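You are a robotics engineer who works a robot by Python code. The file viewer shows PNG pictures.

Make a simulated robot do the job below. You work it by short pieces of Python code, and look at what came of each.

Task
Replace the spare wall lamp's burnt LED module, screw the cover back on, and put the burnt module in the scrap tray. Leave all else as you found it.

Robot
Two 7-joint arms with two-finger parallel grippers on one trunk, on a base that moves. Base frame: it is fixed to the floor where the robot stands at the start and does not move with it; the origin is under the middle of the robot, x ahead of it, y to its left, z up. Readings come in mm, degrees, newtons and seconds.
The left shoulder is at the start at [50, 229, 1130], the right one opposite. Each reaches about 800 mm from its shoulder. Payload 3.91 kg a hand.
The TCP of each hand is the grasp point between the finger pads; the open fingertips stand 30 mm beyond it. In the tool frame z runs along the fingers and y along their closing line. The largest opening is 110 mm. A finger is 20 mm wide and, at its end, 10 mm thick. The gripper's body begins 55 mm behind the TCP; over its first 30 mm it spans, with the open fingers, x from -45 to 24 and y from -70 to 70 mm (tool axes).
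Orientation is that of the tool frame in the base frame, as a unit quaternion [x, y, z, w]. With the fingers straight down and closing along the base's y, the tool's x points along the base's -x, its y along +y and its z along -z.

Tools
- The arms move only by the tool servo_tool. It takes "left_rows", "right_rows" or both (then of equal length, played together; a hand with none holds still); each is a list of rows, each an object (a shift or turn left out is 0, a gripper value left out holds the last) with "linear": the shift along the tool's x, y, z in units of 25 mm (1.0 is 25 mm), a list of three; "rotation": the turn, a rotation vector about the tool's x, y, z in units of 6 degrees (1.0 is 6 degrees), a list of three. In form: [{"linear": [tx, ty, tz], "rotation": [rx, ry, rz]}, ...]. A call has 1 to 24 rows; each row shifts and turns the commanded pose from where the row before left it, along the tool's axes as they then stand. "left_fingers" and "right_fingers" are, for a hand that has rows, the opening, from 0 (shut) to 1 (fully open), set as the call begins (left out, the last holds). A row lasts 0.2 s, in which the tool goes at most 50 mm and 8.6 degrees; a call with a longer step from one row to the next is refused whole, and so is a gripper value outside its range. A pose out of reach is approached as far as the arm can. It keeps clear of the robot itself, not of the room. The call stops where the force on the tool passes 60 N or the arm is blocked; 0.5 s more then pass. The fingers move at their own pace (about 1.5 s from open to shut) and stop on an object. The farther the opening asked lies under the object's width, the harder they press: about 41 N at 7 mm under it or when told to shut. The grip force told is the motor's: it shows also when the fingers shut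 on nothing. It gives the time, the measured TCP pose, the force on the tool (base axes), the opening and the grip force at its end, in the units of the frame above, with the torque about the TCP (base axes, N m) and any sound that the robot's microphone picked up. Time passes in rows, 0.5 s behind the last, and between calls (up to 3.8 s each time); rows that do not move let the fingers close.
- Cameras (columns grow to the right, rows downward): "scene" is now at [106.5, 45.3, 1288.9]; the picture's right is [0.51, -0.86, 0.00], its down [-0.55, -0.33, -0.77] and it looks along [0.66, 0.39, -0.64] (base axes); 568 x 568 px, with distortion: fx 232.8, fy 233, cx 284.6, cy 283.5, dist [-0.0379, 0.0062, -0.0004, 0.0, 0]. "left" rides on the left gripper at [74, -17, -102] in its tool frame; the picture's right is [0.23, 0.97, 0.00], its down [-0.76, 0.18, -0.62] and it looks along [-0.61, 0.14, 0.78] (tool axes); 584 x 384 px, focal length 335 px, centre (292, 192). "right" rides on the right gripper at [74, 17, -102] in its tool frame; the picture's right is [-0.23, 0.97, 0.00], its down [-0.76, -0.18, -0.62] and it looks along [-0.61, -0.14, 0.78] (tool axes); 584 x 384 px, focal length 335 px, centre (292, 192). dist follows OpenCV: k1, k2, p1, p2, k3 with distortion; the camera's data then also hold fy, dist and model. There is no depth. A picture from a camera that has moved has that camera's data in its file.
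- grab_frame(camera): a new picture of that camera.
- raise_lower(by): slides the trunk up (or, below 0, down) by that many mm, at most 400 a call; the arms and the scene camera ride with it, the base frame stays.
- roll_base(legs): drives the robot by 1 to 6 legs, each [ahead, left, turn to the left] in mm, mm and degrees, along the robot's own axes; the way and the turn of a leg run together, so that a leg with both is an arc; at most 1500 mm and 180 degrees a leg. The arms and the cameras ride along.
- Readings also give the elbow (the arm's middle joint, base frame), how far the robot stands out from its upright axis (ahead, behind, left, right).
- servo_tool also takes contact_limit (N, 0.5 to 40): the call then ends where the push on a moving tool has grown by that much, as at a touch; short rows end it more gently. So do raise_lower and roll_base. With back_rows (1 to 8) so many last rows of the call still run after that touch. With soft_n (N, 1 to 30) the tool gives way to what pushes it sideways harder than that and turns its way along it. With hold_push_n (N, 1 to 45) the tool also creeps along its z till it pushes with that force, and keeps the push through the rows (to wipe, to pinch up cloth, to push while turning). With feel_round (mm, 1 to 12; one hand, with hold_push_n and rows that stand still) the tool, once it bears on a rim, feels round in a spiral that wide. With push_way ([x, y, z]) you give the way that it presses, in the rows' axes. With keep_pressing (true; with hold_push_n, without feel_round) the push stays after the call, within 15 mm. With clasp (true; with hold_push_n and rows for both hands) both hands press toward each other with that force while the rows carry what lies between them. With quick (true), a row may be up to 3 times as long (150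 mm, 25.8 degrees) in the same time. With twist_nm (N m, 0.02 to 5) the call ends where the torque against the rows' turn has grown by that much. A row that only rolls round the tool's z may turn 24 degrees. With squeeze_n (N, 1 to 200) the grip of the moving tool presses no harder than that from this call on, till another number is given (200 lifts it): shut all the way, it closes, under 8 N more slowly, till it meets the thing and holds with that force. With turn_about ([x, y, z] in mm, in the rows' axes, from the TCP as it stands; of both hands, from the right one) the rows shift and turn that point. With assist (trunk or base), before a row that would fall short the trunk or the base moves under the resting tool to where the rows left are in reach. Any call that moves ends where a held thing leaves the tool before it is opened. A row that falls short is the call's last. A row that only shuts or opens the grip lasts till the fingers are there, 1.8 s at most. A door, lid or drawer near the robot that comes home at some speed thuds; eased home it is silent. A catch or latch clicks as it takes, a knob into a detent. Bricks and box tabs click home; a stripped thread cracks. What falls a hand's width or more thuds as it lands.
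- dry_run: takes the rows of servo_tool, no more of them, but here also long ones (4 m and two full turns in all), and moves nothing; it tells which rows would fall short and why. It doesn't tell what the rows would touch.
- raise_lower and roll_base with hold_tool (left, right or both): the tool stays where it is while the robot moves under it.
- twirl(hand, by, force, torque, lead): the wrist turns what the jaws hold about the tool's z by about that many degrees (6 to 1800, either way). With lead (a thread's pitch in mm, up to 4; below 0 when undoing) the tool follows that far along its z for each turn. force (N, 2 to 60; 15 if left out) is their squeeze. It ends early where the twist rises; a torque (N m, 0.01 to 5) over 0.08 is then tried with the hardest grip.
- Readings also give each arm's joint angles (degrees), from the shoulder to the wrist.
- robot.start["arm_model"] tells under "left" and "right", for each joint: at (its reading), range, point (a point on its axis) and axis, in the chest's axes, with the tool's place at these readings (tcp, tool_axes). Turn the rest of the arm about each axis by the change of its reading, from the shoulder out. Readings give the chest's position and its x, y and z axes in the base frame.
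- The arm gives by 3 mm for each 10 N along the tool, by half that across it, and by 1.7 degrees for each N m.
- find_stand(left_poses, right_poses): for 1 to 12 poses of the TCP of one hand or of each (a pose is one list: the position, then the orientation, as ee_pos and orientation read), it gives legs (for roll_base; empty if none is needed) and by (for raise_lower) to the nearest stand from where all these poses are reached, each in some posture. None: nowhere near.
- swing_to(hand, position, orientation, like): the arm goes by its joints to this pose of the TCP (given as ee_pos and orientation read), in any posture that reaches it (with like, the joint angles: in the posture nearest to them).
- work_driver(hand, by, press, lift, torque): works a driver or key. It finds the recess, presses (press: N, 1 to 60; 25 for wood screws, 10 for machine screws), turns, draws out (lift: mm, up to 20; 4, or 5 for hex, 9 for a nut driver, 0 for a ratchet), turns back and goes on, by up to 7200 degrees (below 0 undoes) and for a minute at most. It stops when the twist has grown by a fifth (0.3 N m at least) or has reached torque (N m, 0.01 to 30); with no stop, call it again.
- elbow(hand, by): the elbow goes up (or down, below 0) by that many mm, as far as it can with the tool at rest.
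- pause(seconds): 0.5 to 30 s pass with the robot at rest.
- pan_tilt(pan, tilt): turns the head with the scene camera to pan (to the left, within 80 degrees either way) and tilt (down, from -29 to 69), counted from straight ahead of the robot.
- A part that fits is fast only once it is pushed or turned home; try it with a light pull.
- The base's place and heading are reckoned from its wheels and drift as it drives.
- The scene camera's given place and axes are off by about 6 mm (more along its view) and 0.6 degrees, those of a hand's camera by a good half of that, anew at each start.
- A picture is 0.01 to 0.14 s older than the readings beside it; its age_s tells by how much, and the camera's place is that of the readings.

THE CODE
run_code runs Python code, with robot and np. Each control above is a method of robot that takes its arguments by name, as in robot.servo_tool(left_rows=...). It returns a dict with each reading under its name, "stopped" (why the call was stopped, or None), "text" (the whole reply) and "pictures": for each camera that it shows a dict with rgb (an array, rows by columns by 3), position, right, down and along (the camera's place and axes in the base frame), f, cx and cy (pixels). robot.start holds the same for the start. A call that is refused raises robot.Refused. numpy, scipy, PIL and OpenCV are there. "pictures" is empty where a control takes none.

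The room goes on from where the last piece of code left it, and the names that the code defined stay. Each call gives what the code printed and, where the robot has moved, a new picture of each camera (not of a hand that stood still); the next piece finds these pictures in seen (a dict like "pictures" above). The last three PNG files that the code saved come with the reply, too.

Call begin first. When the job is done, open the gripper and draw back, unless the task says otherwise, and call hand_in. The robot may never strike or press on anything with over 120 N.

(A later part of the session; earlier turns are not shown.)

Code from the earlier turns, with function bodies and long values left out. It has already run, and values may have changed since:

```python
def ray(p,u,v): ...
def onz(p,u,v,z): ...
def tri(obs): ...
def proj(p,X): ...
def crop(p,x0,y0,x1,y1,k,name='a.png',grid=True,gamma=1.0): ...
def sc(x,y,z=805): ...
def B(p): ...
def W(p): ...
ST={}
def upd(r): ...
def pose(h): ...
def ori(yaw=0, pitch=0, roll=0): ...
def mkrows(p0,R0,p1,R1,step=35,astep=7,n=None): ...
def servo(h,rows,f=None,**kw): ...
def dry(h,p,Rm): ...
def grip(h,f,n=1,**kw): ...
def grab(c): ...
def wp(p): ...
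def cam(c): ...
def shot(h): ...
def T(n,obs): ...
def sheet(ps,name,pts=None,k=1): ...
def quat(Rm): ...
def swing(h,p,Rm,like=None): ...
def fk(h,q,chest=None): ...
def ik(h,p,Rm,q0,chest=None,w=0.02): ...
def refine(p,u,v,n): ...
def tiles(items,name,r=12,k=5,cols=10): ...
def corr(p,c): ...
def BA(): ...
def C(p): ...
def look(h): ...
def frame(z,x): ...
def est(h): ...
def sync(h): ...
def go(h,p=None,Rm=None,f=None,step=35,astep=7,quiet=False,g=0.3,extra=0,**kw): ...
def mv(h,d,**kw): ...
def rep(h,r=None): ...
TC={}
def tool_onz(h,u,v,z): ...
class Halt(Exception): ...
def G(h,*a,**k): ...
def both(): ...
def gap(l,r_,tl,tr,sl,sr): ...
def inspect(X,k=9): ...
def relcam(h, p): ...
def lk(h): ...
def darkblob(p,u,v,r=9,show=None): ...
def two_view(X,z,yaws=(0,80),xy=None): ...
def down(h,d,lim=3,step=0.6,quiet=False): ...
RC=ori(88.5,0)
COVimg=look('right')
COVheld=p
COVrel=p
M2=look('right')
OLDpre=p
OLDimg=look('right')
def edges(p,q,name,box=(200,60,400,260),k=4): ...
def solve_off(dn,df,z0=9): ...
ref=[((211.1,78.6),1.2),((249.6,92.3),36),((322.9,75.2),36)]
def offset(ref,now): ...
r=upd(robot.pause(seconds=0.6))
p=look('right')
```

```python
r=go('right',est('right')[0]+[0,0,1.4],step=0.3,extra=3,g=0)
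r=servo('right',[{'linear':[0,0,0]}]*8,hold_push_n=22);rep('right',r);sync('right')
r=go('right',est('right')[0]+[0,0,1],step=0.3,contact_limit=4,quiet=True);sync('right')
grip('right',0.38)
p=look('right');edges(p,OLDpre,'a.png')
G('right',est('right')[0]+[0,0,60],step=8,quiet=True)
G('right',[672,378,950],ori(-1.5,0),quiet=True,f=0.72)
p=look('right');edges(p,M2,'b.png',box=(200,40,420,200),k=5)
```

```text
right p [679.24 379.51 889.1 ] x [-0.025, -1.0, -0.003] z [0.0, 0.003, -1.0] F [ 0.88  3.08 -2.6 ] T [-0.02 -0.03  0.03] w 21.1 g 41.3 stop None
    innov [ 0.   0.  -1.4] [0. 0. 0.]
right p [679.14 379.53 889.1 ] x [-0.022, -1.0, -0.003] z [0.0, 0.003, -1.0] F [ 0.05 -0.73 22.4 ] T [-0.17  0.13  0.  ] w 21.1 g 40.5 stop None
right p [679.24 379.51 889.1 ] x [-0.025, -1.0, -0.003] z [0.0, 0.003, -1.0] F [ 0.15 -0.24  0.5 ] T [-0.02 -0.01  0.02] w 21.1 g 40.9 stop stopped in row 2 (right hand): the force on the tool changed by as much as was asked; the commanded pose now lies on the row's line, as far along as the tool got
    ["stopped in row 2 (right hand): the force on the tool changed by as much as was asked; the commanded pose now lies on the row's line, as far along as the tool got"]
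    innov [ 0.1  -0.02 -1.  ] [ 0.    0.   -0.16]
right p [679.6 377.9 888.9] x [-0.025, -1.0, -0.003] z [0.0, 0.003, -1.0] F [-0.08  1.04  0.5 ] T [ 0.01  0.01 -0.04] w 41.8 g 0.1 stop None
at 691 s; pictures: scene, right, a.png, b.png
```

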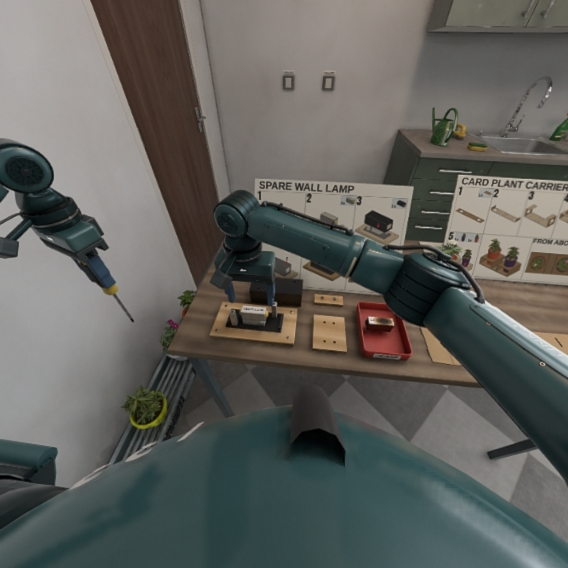

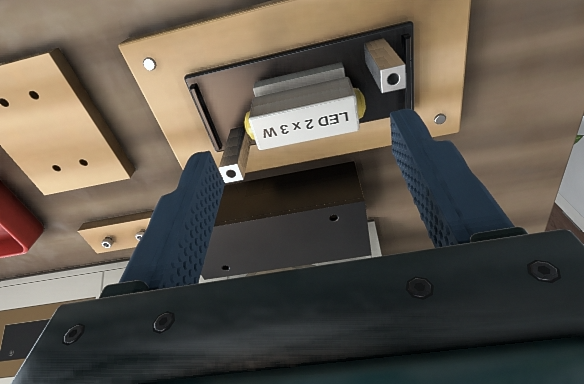

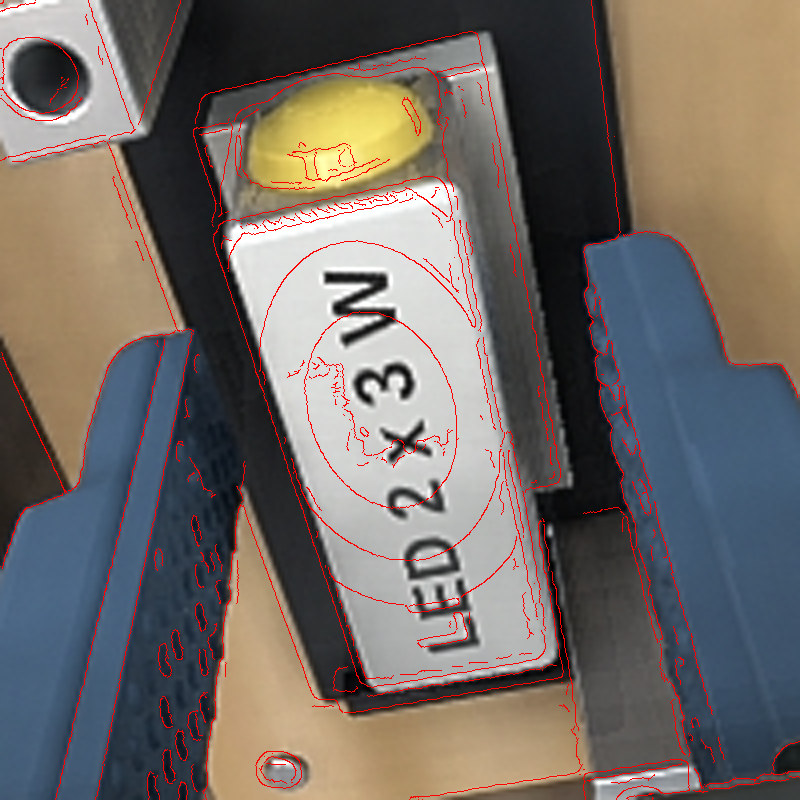

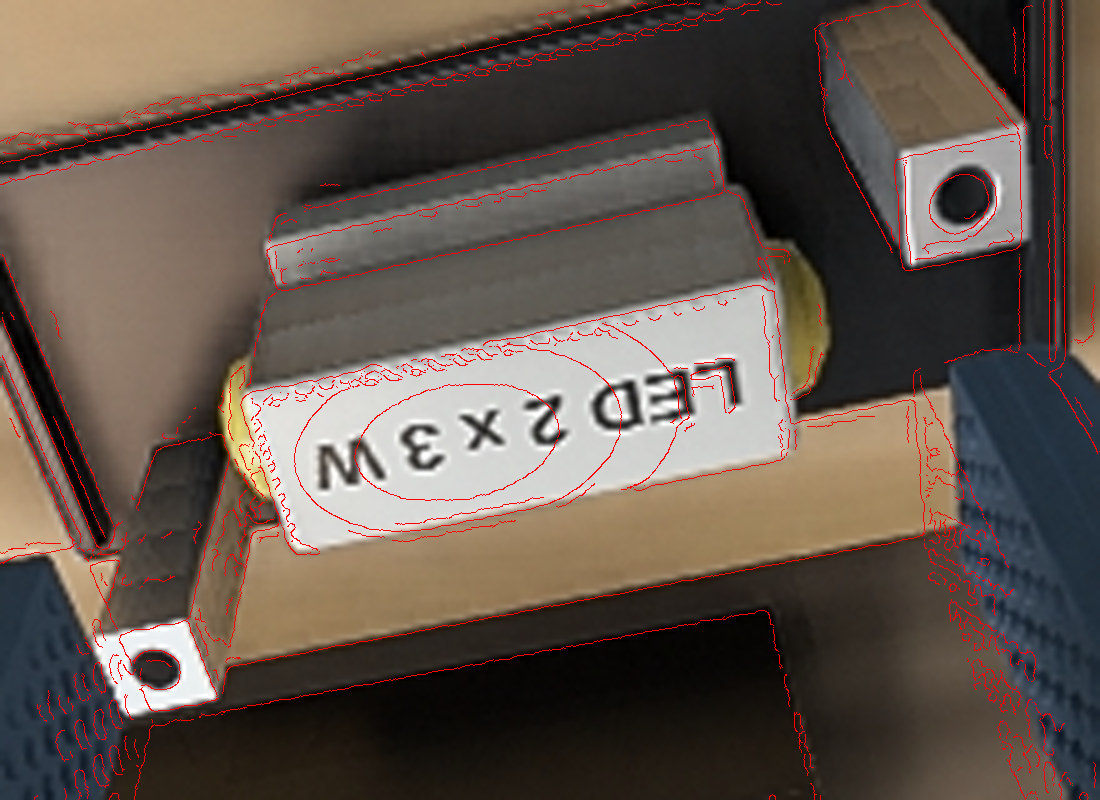

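```python
G('right',[700,360,955],RC,quiet=True,f=0.66)
G('right',[778,332,945],RC,quiet=True)
G('right',[778,332,871.3],RC,step=5,contact_limit=4)
p=look('right');edges(p,COVrel,'a.png',box=(130,0,400,160),k=4)
```

```text
right p [779.36 331.28 871.1 ] x [-0.028, -1.0, 0.001] z [-0.002, -0.001, -1.0] F [-0.75 -0.14  1.6 ] T [ 0.01 -0.05 -0.04] w 72.8 g 0.1 stop None
    innov [ 1.36 -0.72 -0.2 ] [-0.07  0.09 -0.09]
at 698 s; pictures: scene, right, a.png
```

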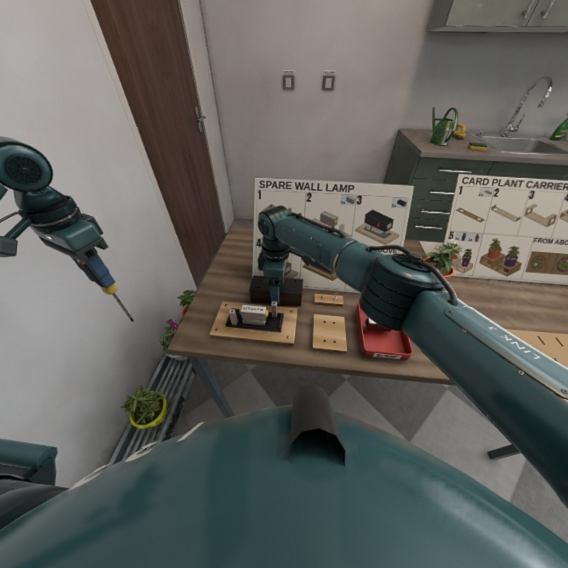

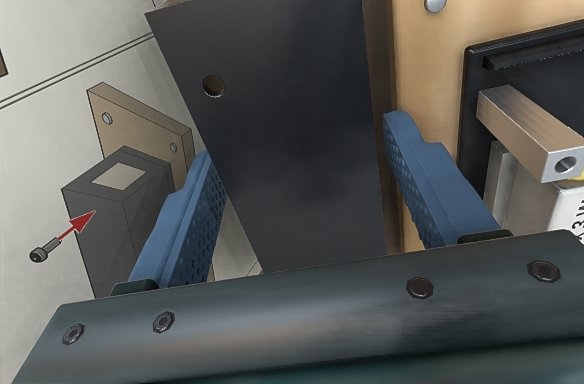

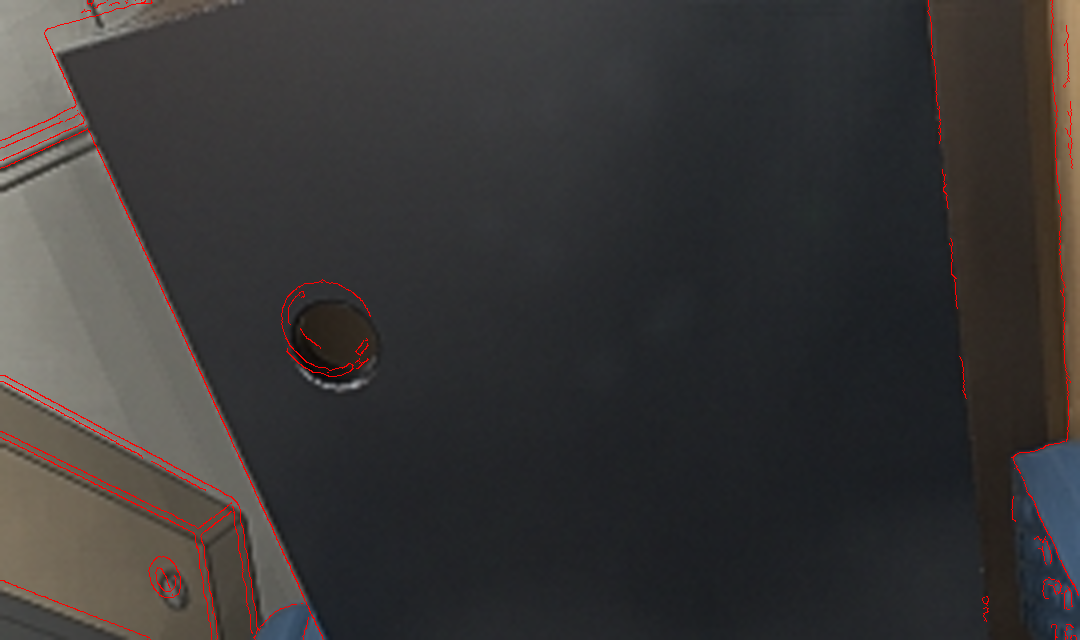

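```python
mv('right',[0,0.8,0],g=0,quiet=True)
grip('right',0,squeeze_n=22)
G('right',est('right')[0]+[0,0,20],step=3,contact_limit=8,quiet=True)
G('right',[778,332,975],RC,step=12,quiet=True)
p=look('right');edges(p,COVheld,'a.png',box=(130,0,400,160),k=4);crop(p,185,60,240,110,12,'b.png');crop(COVheld,185,60,240,110,12,'c.png')
G('right',[679.5,378.2,975],RC,step=15)
```

```text
right p [778.93 333.52 871.9 ] x [-0.031, -1.0, 0.0] z [0.0, 0.0, -1.0] F [-0.68  0.15  1.  ] T [-0.03  0.01  0.03] w 57.8 g 20.4 stop None
right p [678.66 376.87 975.2 ] x [-0.022, -1.0, 0.002] z [0.004, -0.002, -1.0] F [-0.39  0.09 -2.4 ] T [ 0.01  0.02 -0.02] w 57.8 g 19.8 stop None
    innov [-0.84 -1.33  0.2 ] [-0.11 -0.23  0.23]
at 706 s; pictures: scene, right, a.png, b.png, c.png
```

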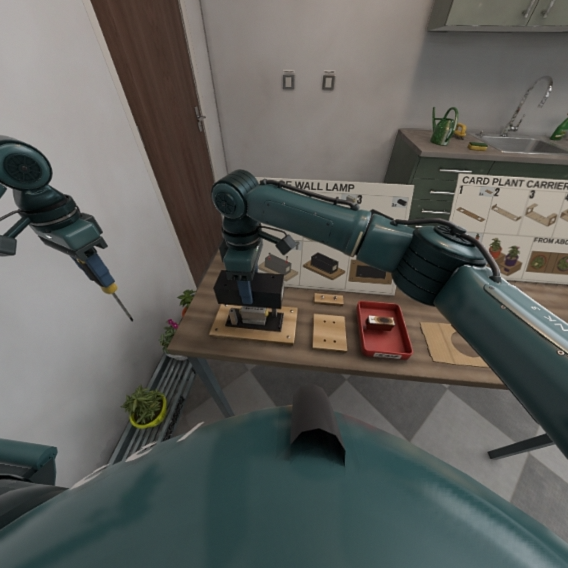

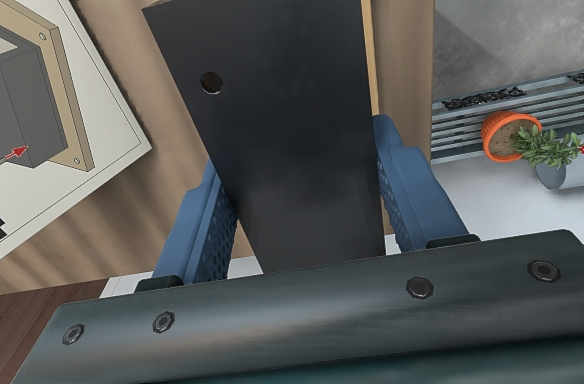

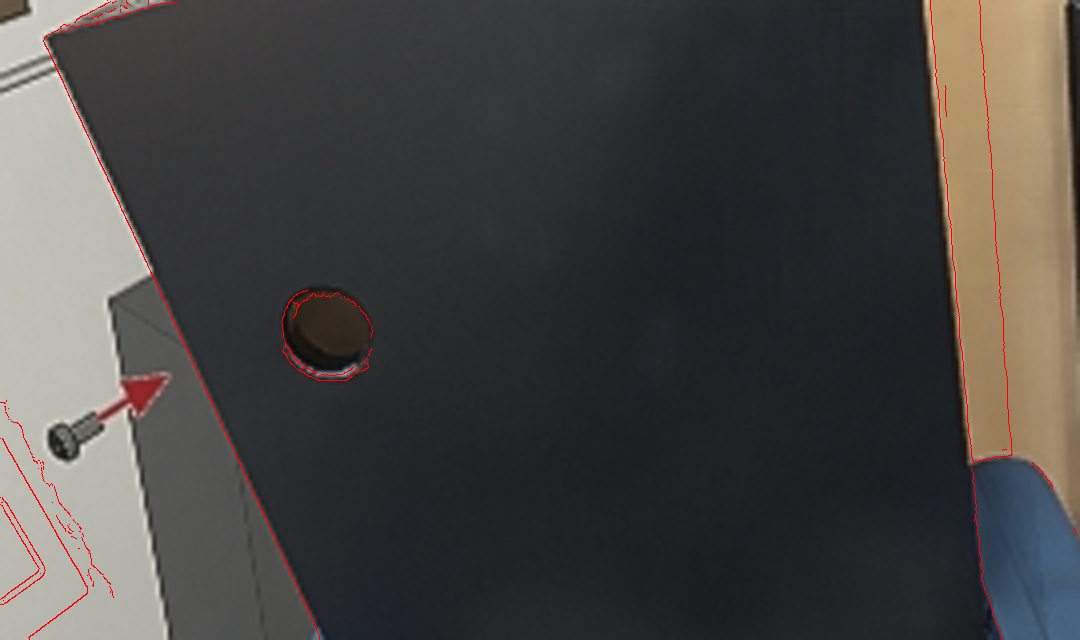

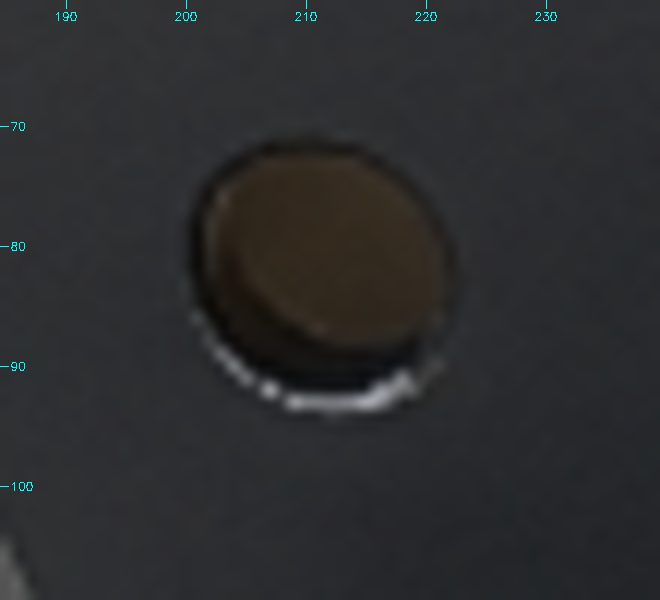

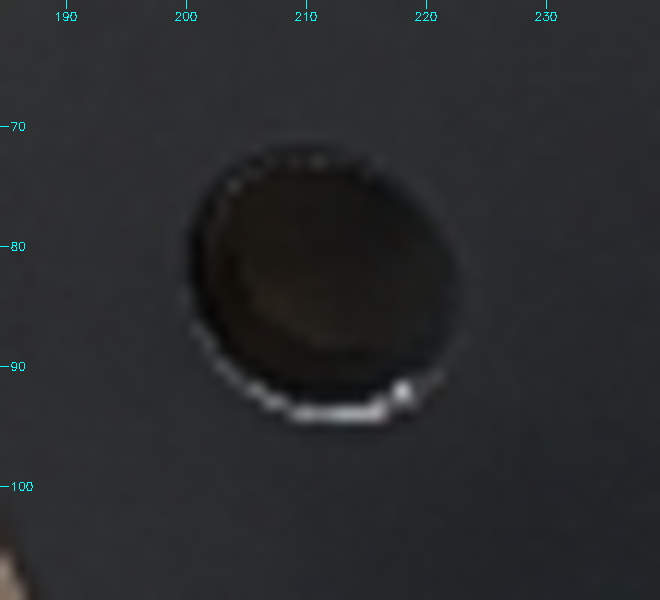

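```python
G('right',[679.8,378.2,950],RC,step=4,contact_limit=3)
G('right',[679.8,378.2,902],RC,step=2.2,contact_limit=3)
r=down('right',14,4,0.6)
p=look('right');crop(p,185,60,240,110,12,'b.png');crop(COVimg,185,60,240,110,12,'c.png');edges(p,COVimg,'a.png',box=(0,0,584,300),k=2)
```

```text
right p [680.59 379.12 951.4 ] x [-0.022, -1.0, 0.002] z [0.001, -0.002, -1.0] F [-0.48 -0.31 -1.8 ] T [-0.02  0.    0.01] w 57.8 g 20.4 stop None
    innov [0.79 0.92 1.4 ] [-0.09 -0.07  0.23]
right p [680.19 378.69 902.1 ] x [-0.022, -1.0, 0.003] z [0.002, -0.003, -1.0] F [-0.22 -0.06 -2.2 ] T [ 0.01 -0.04 -0.05] w 57.8 g 20.5 stop None
    innov [0.39 0.49 0.1 ] [-0.18 -0.14  0.23]
right p [680.36 378.55 892.2 ] x [-0.022, -1.0, 0.002] z [0.001, -0.002, -1.0] F [ 0.   0.  -2.6] T [-0.   -0.02  0.02] w 57.8 g 20.3 stop stopped in row 20 (right hand): the force on the tool changed by as much as was asked; the commanded pose now lies on the row's line, as far along as the tool got
    ["stopped in row 20 (right hand): the force on the tool changed by as much as was asked; the commanded pose now lies on the row's line, as far along as the tool got"]
    innov [0.44 0.2  4.17] [-0.04 -0.03  0.16]
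at 717 s; pictures: scene, right, b.png, c.png, a.png
```

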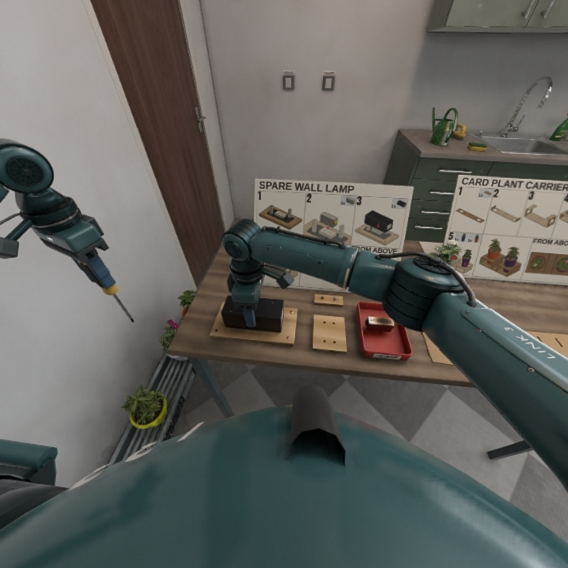

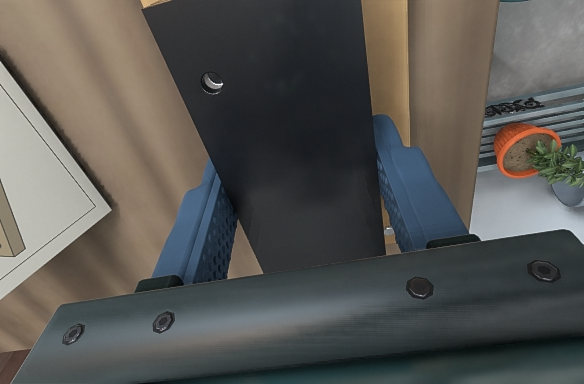

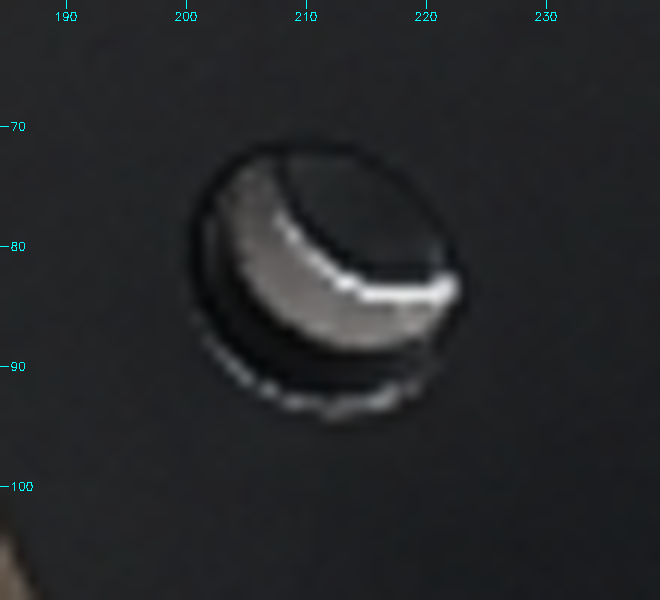

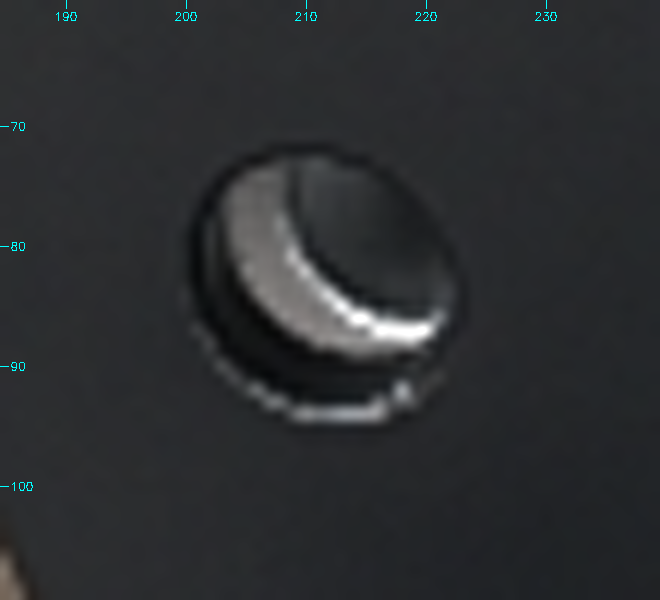

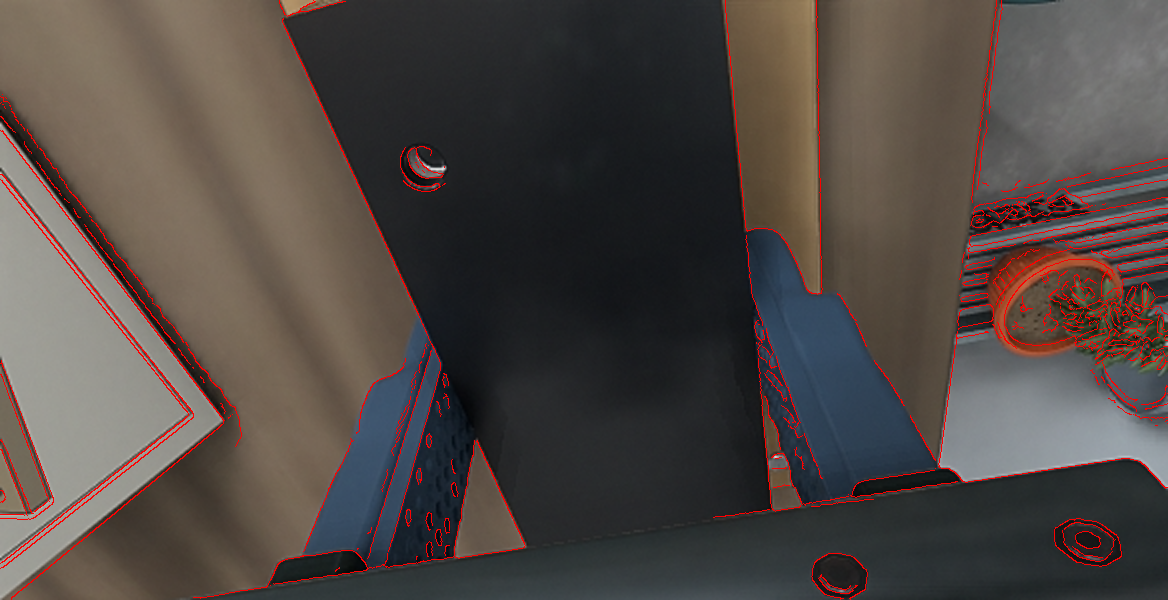

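```python
mv('right',[-1.1,-0.7,0.5],g=0,extra=2)
p=look('right');crop(p,185,60,240,110,12,'b.png')
```

```text
right p [679.22 377.06 891.6 ] x [-0.022, -1.0, 0.002] z [0.001, -0.002, -1.0] F [ 0.17 -0.14 -1.5 ] T [ 0.06  0.03 -0.01] w 57.8 g 20.4 stop None
    innov [ 0.4  -0.59 -1.1 ] [-0.04 -0.03  0.16]
at 718 s; pictures: scene, b.png
```

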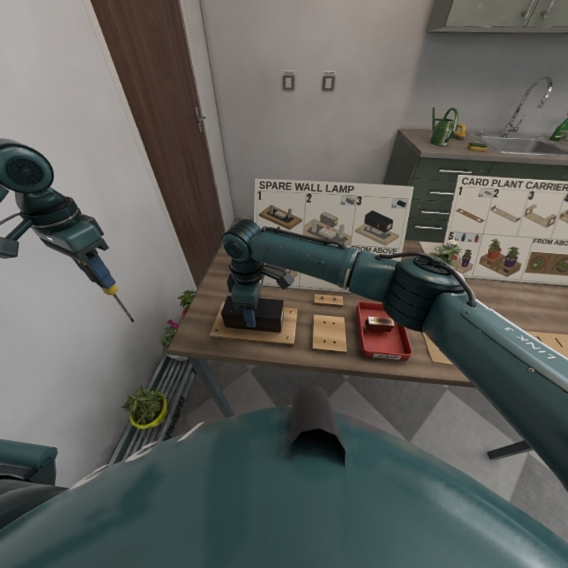

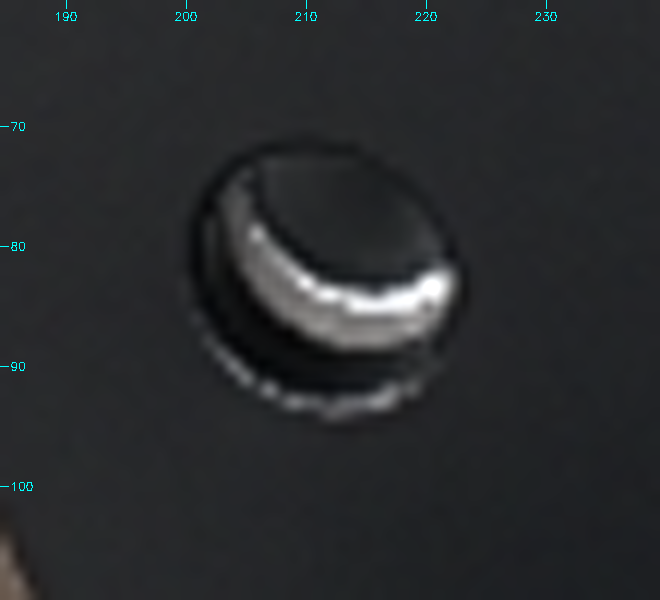

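```python
r=down('right',2,3,0.3)
grip('right',0.72)
p=look('right');crop(p,185,60,240,110,8,'c.png')
G('right',est('right')[0]+[0,0,55],step=8,quiet=True)
def nadir(X,yaw,h=150,pitch=-25):
    Rm=ori(yaw,pitch);t=np.array([X[0],X[1],892+h])-Rm@TC['right']['position']
    G('right',t,Rm,quiet=True);p=look('right');q=proj(p,[X[0],X[1],892]);print(t,q,p['position']);return p,q
pa,qa=nadir([696.4,329.8],88.5,180)
pb,qb=nadir([662.8,426.6],88.5,180)
tiles([(pa,*qa,'R'),(pb,*qb,'L')],'a.png',r=15,k=16,cols=2)
```

```text
right p [678.63 378.11 891.6 ] x [-0.019, -1.0, 0.0] z [0.0, 0.0, -1.0] F [-0.35 -1.15 -0.1 ] T [0.06 0.05 0.  ] w 57.8 g 20.1 stop None
right p [679.74 378.07 891.3 ] x [-0.021, -1.0, 0.008] z [-0.001, -0.008, -1.0] F [-0.2   0.04  0.1 ] T [-0.02 -0.01  0.  ] w 78.7 g 0.2 stop None
right p [704.51 360.7  947.7 ] x [-0.028, -0.939, 0.341] z [-0.008, -0.341, -0.94] F [0.04 0.2  0.7 ] T [ 0.04  0.02 -0.01] w 78.7 g 0.1 stop None
    ['right hand out of reach, approached as far as the arm can: row 4 (row 4: joint 2 at its end (1 is at the shoulder); short by 8.0 mm and 5.0 degrees)']
    innov [-7.62  4.04  1.31] [ 5.03 -0.24 -0.15]
Traceback (most recent call last):
  File "code77", line 9, in <module>
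    pa,qa=nadir([696.4,329.8],88.5,180)
          ~~~~~^^^^^^^^^^^^^^^^^^^^^^^^
  File "code77", line 8, in nadir
    G('right',t,Rm,quiet=True);p=look('right');q=proj(p,[X[0],X[1],892]);print(t,q,p['position']);return p,q
    ~^^^^^^^^^^^^^^^^^^^^^^^^^
  File "code27", line 5, in G
    if r['bad']: raise Halt('move fell short or stopped')
                 ^^^^^^^^^^^^^^^^^^^^^^^^^^^^^^^^^^^^^^^^
Halt: move fell short or stopped
at 723 s; pictures: scene, right, c.png
```

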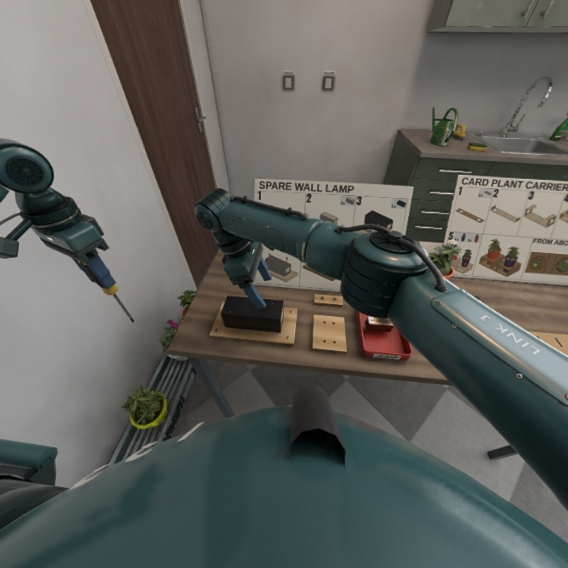

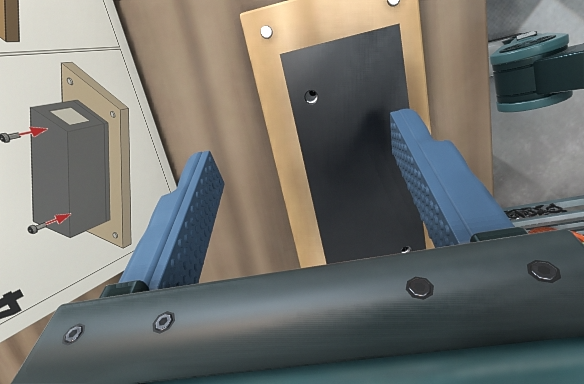

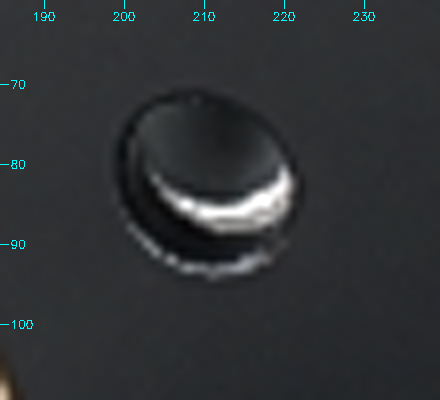

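```python
G('right',[690,330,965],ori(60,0),quiet=True)
G('right',[690,320,965],ori(-30,0),quiet=True)
pa,qa=nadir([696.4,329.8],-80,180)
pb,qb=nadir([662.8,426.6],-80,180)
tiles([(pa,*qa,'R'),(pb,*qb,'L')],'a.png',r=15,k=16,cols=2)
```

```text
[686.34 300.34 946.39] [327.86 109.78] [ 695.78  330.44 1071.78]
[652.74 397.14 946.39] [328.99 108.72] [ 661.73  427.32 1067.27]
at 731 s; pictures: scene, right, a.png
```

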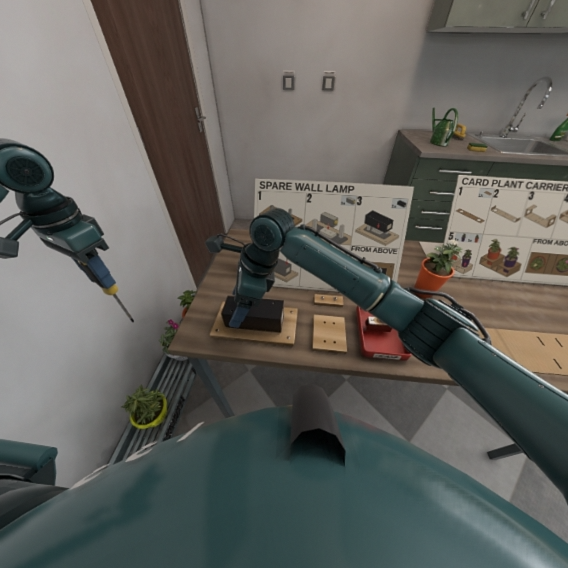

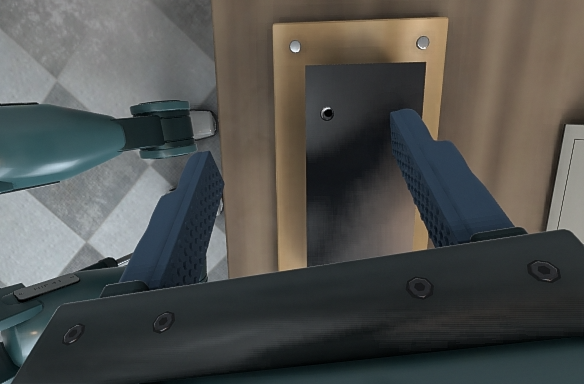

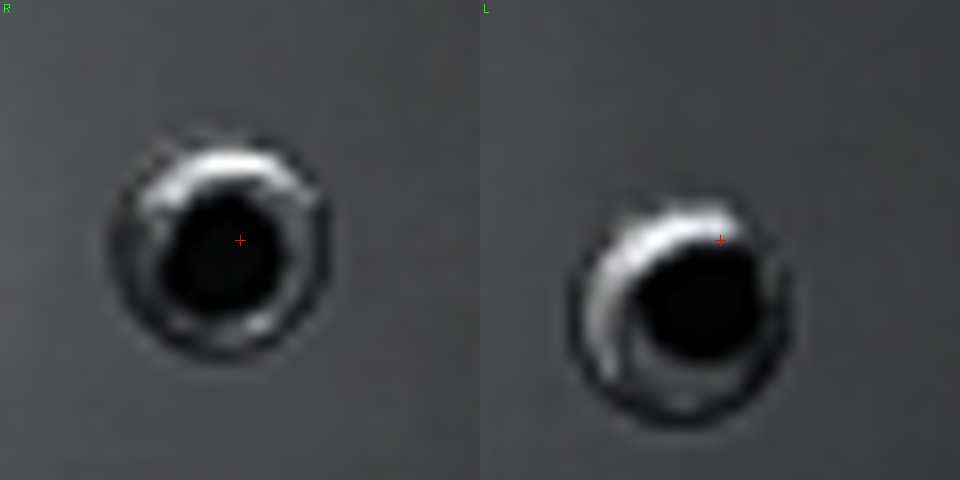

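```python
G('right',[680,330,965],ori(-30,0),quiet=True)
r=upd(robot.raise_lower(by=70));sync('left');sync('right');rep('left');rep('right')
G('right',[775,204,950],ori(0,0),quiet=True,f=0.2)
def head_views(xy,z,yaws=(80,0)):
    YV=[]
    for yaw in yaws:
        G('right',[*xy,z],ori(yaw,0),quiet=True,astep=8,g=0.15,step=10,extra=2)
        YV.append(lk('right'))
    tiles([(p,300,143,str(i)) for i,p in enumerate(YV)],'a.png',r=25,k=8,cols=len(YV));return YV
YV=head_views([775.3,203.7],872)
```

```text
left p [ 620.39  660.7  1105.2 ] x [-0.94, 0.342, -0.0] z [-0.001, -0.002, -1.0] F [ 1.11 -0.55 -0.6 ] T [ 0.   -0.03 -0.03] w 32.2 g 41.1 stop None
right p [ 680.45  330.12 1033.3 ] x [-0.867, 0.499, 0.004] z [-0.004, 0.001, -1.0] F [-0.26  0.67  0.5 ] T [-0.02 -0.02 -0.02] w 78.7 g 0.1 stop None
at 741 s; pictures: scene, right, left, a.png
```

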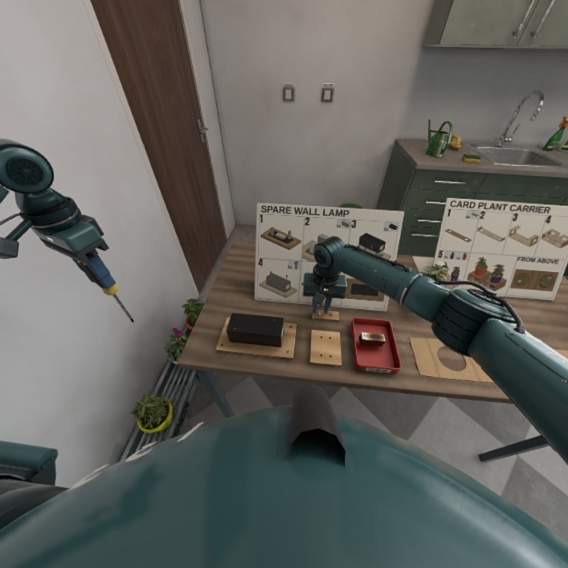

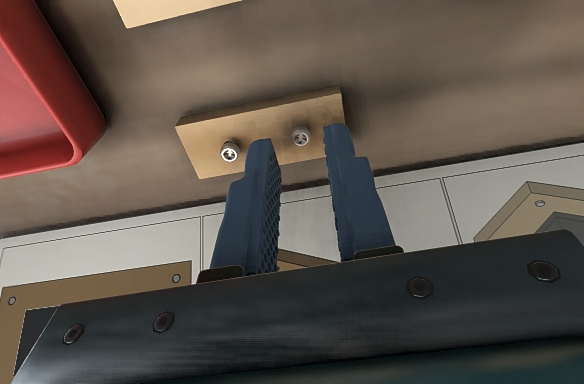

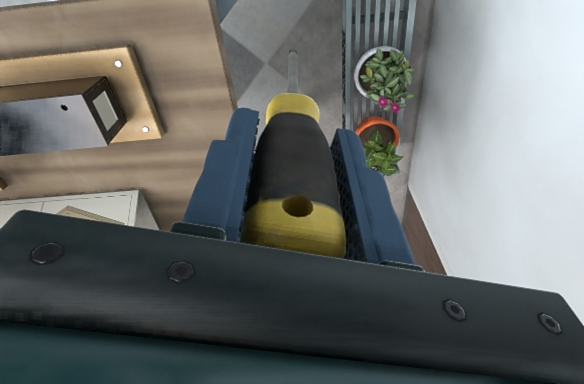

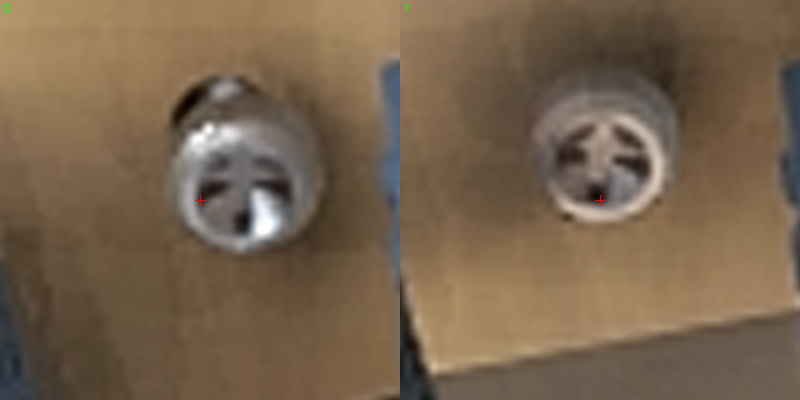

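```python
X,e=tri([(YV[0],305.4,142.8),(YV[1],300.3,138.9)]);print(X,e)
print(onz(YV[0],302.2,132.5,831.7))
G('right',[774.6,204.0,872],ori(100,0),quiet=True,astep=8,g=0.15,f=0.17)
G('right',[774.6,204.0,864.5],ori(100,0),step=1.5,g=0.15,contact_limit=3,extra=2)
p=lk('right');crop(p,270,120,330,180,8,'a.png')
```

```text
[773.04 204.72 837.34] [0.3, 0.3]
[773.16 201.83 831.7 ]
right p [776.87 205.32 866.3 ] x [0.176, -0.984, 0.001] z [0.003, -0.0, -1.0] F [-0.96  0.31  0.2 ] T [ 0.02  0.03 -0.01] w 18.7 g 0.0 stop None
    innov [2.27 1.32 1.8 ] [-0.   -0.16  0.13]
at 746 s; pictures: scene, right, a.png
```

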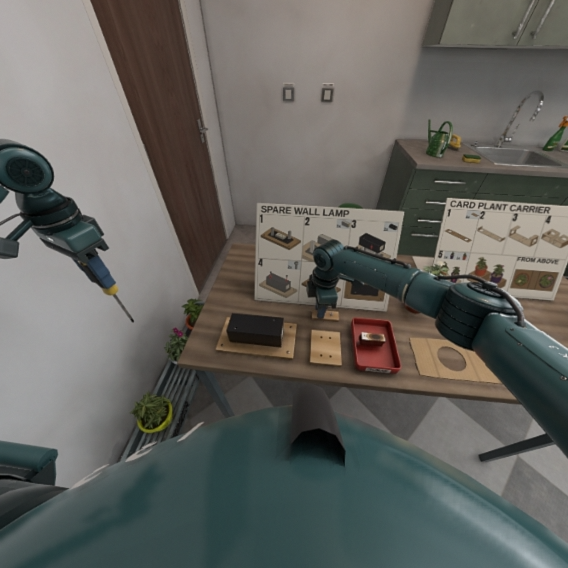

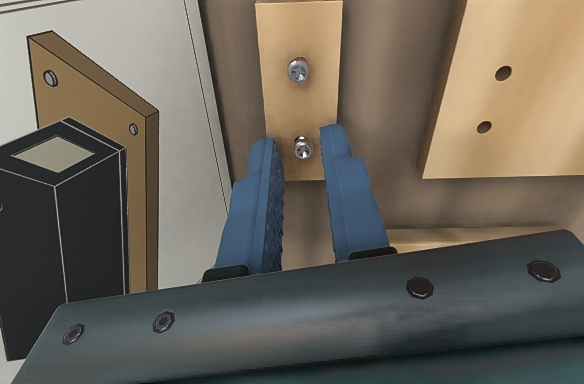

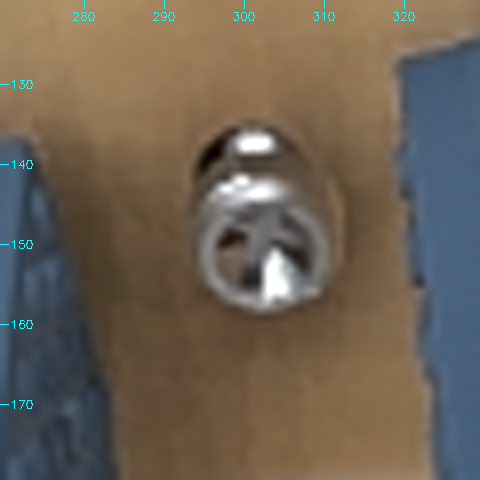

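```python
mv('right',[-0.3,0,-2.0],g=0.15,extra=2,contact_limit=3)
p=lk('right');crop(p,270,120,330,180,8,'a.png')
grip('right',0,squeeze_n=15)
p=lk('right');crop(p,270,120,330,180,8,'b.png')
G('right',est('right')[0]+[0,0,22],step=2,contact_limit=5)
p=lk('right');crop(p,270,110,330,170,8,'c.png')
```

```text
right p [775.71 203.73 864.4 ] x [0.176, -0.984, 0.001] z [0.003, -0.0, -1.0] F [0.34 0.64 0.4 ] T [ 0.01 -0.01 -0.01] w 18.7 g 0.1 stop None
    innov [ 1.07 -0.47  1.63] [-0.   -0.14  0.11]
right p [775.85 203.9  864.5 ] x [0.176, -0.984, 0.003] z [0.003, -0.003, -1.0] F [0.99 0.3  0.5 ] T [ 0.01  0.04 -0.01] w 7.9 g 18.2 stop None
right p [776.57 203.95 885.7 ] x [0.176, -0.984, 0.003] z [0.003, -0.003, -1.0] F [0.11 0.49 0.  ] T [-0.01 -0.03 -0.01] w 7.9 g 17.7 stop None
    innov [ 1.77 -0.18  0.69] [-0.16 -0.11  0.09]
at 751 s; pictures: scene, right, a.png, b.png, c.png
```

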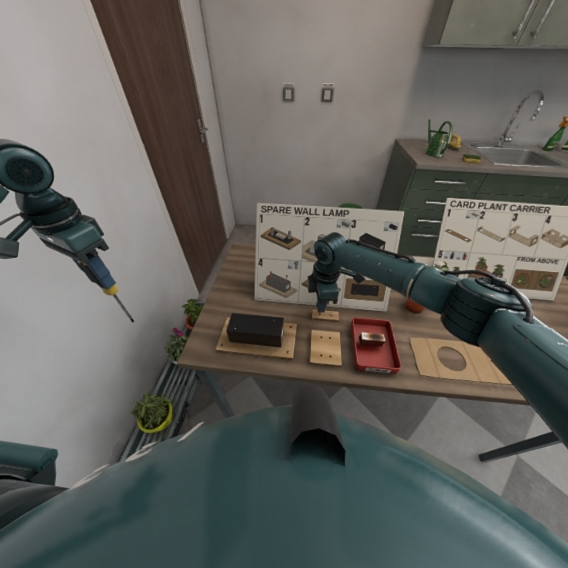

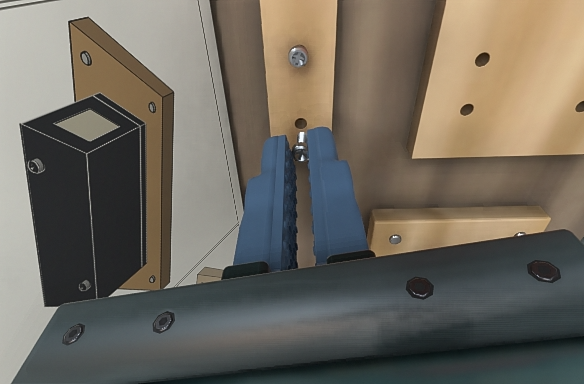

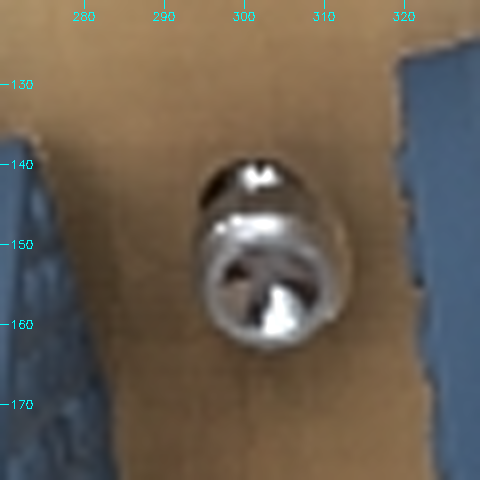

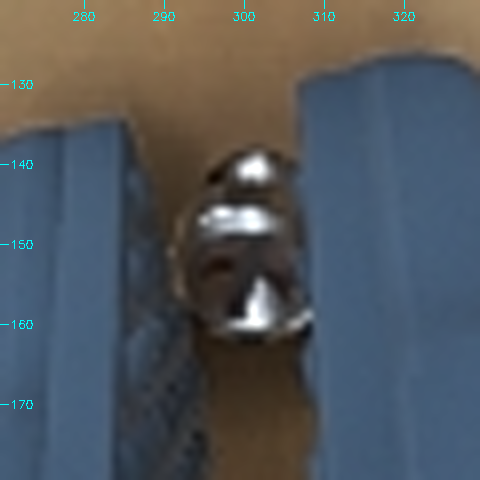

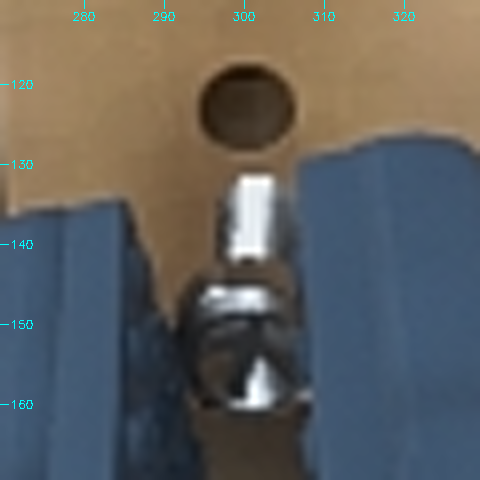

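```python
G('right',[770,210,960],ori(90,0),quiet=True)
G('right',[696.3,329.6,960],ori(90,0),quiet=True)
def hole_views(xy,z,yaws):
    YV=[]
    for yaw in yaws:
        G('right',[*xy,z],ori(yaw,0),quiet=True,astep=8,g=0.15,step=10,extra=2)
        YV.append(lk('right'));print(pose('right')[0])
    tiles([(p,300,130,str(i)) for i,p in enumerate(YV)],'a.png',r=25,k=8,cols=len(YV));return YV
YV=hole_views([696.3,329.6],948,(140,50,-40))
```

```text
[696.43 328.79 948.3 ]
[697.64 329.65 950.2 ]
[694.93 328.5  948.6 ]
at 761 s; pictures: scene, right, a.png
```

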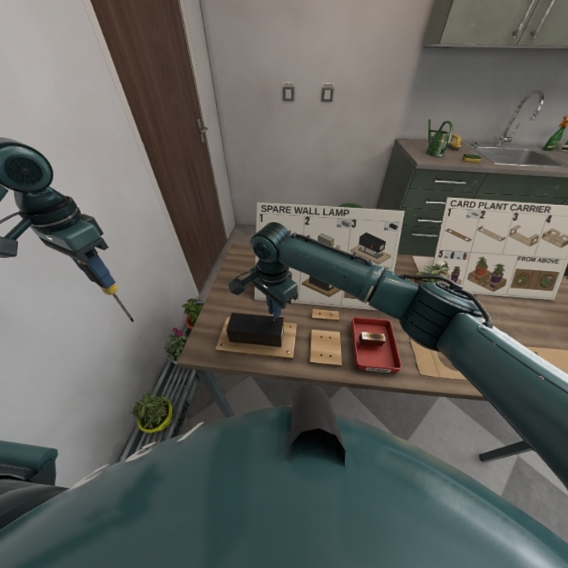

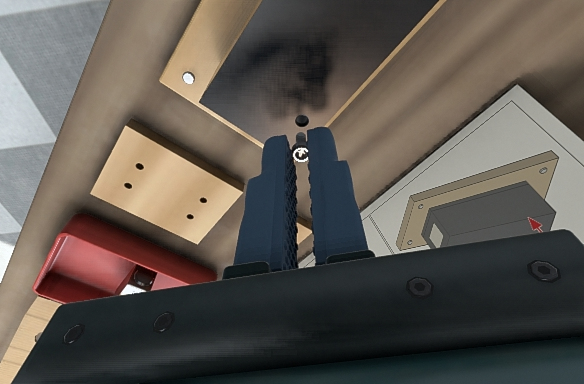

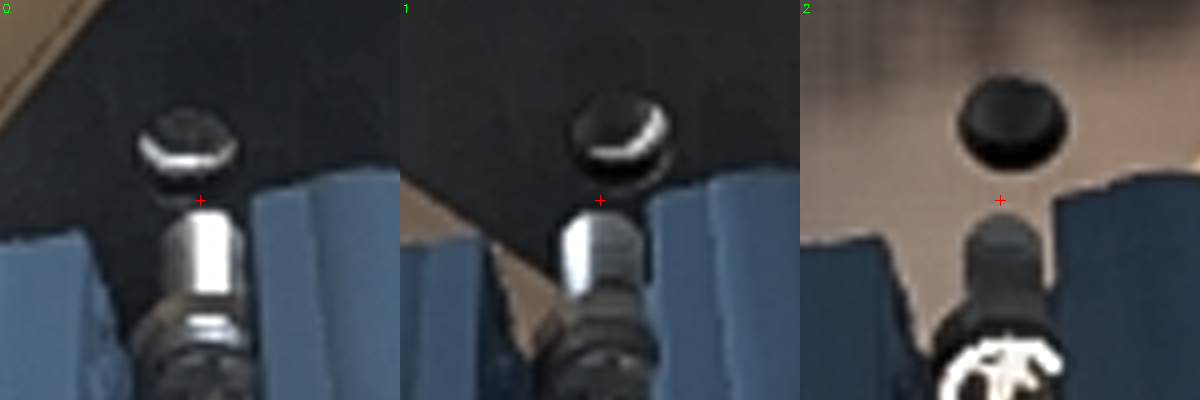

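```python
HR,e=tri([(YV[0],298.5,124.6),(YV[1],302.6,122.6),(YV[2],301.75,120.4)]);print(HR,e)
G('right',[HR[0],HR[1],HR[2]+47],ori(-40,0),step=2,g=0.1,extra=2)
p=lk('right');crop(p,270,105,330,170,8,'a.png');print(proj(TC['right'],[0,0,47]))
```

```text
[695.94 331.08 891.72] [0.6, 0.5, 0.8]
right p [697.29 329.93 938.9 ] x [-0.764, 0.645, -0.004] z [0.003, -0.004, -1.0] F [ 0.94  0.1  -0.5 ] T [-0.04 -0.01  0.01] w 7.7 g 16.9 stop None
    innov [ 1.35 -1.15  0.18] [-0.2  -0.16 -0.18]
[299.   130.96]
at 763 s; pictures: scene, right, a.png
```

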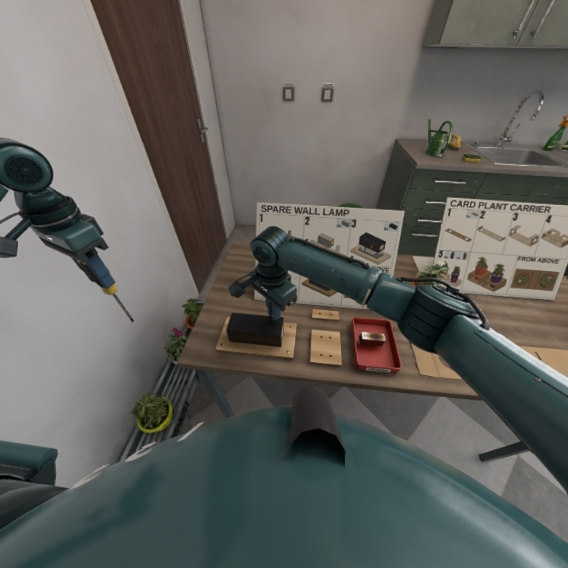

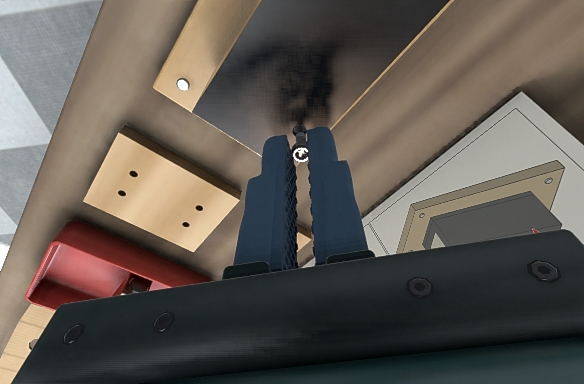

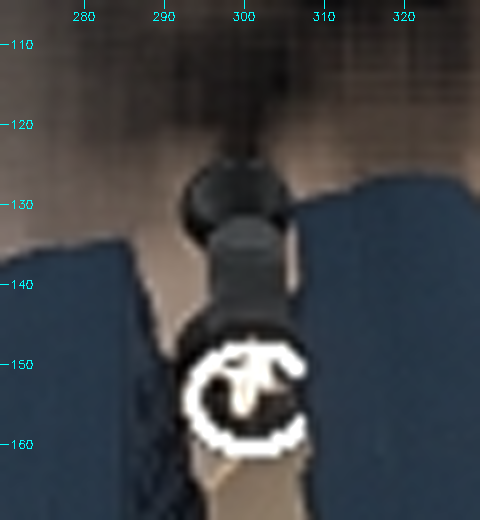

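```python
mv('right',est('right')[1]@np.array([0.1,-0.35,1.5]),g=0,quiet=True)
r=down('right',16,2.5,0.7)
p=lk('right');crop(p,270,110,330,175,8,'a.png');print(ST['right_joint angles'])
```

```text
right p [695.17 329.57 926.7 ] x [-0.764, 0.645, -0.004] z [0.004, -0.002, -1.0] F [ 0.68 -0.15  0.3 ] T [ 0.   -0.04 -0.04] w 7.8 g 17.3 stop stopped in row 17 (right hand): the force on the tool changed by as much as was asked; the commanded pose now lies on the row's line, as far along as the tool got
    ["stopped in row 17 (right hand): the force on the tool changed by as much as was asked; the commanded pose now lies on the row's line, as far along as the tool got"]
    innov [-0.61 -1.18  5.46] [-0.08 -0.19 -0.16]
[64.9, -2.9, -76.0, 65.3, 60.7, -92.3, 104.5]
at 767 s; pictures: scene, right, a.png
```

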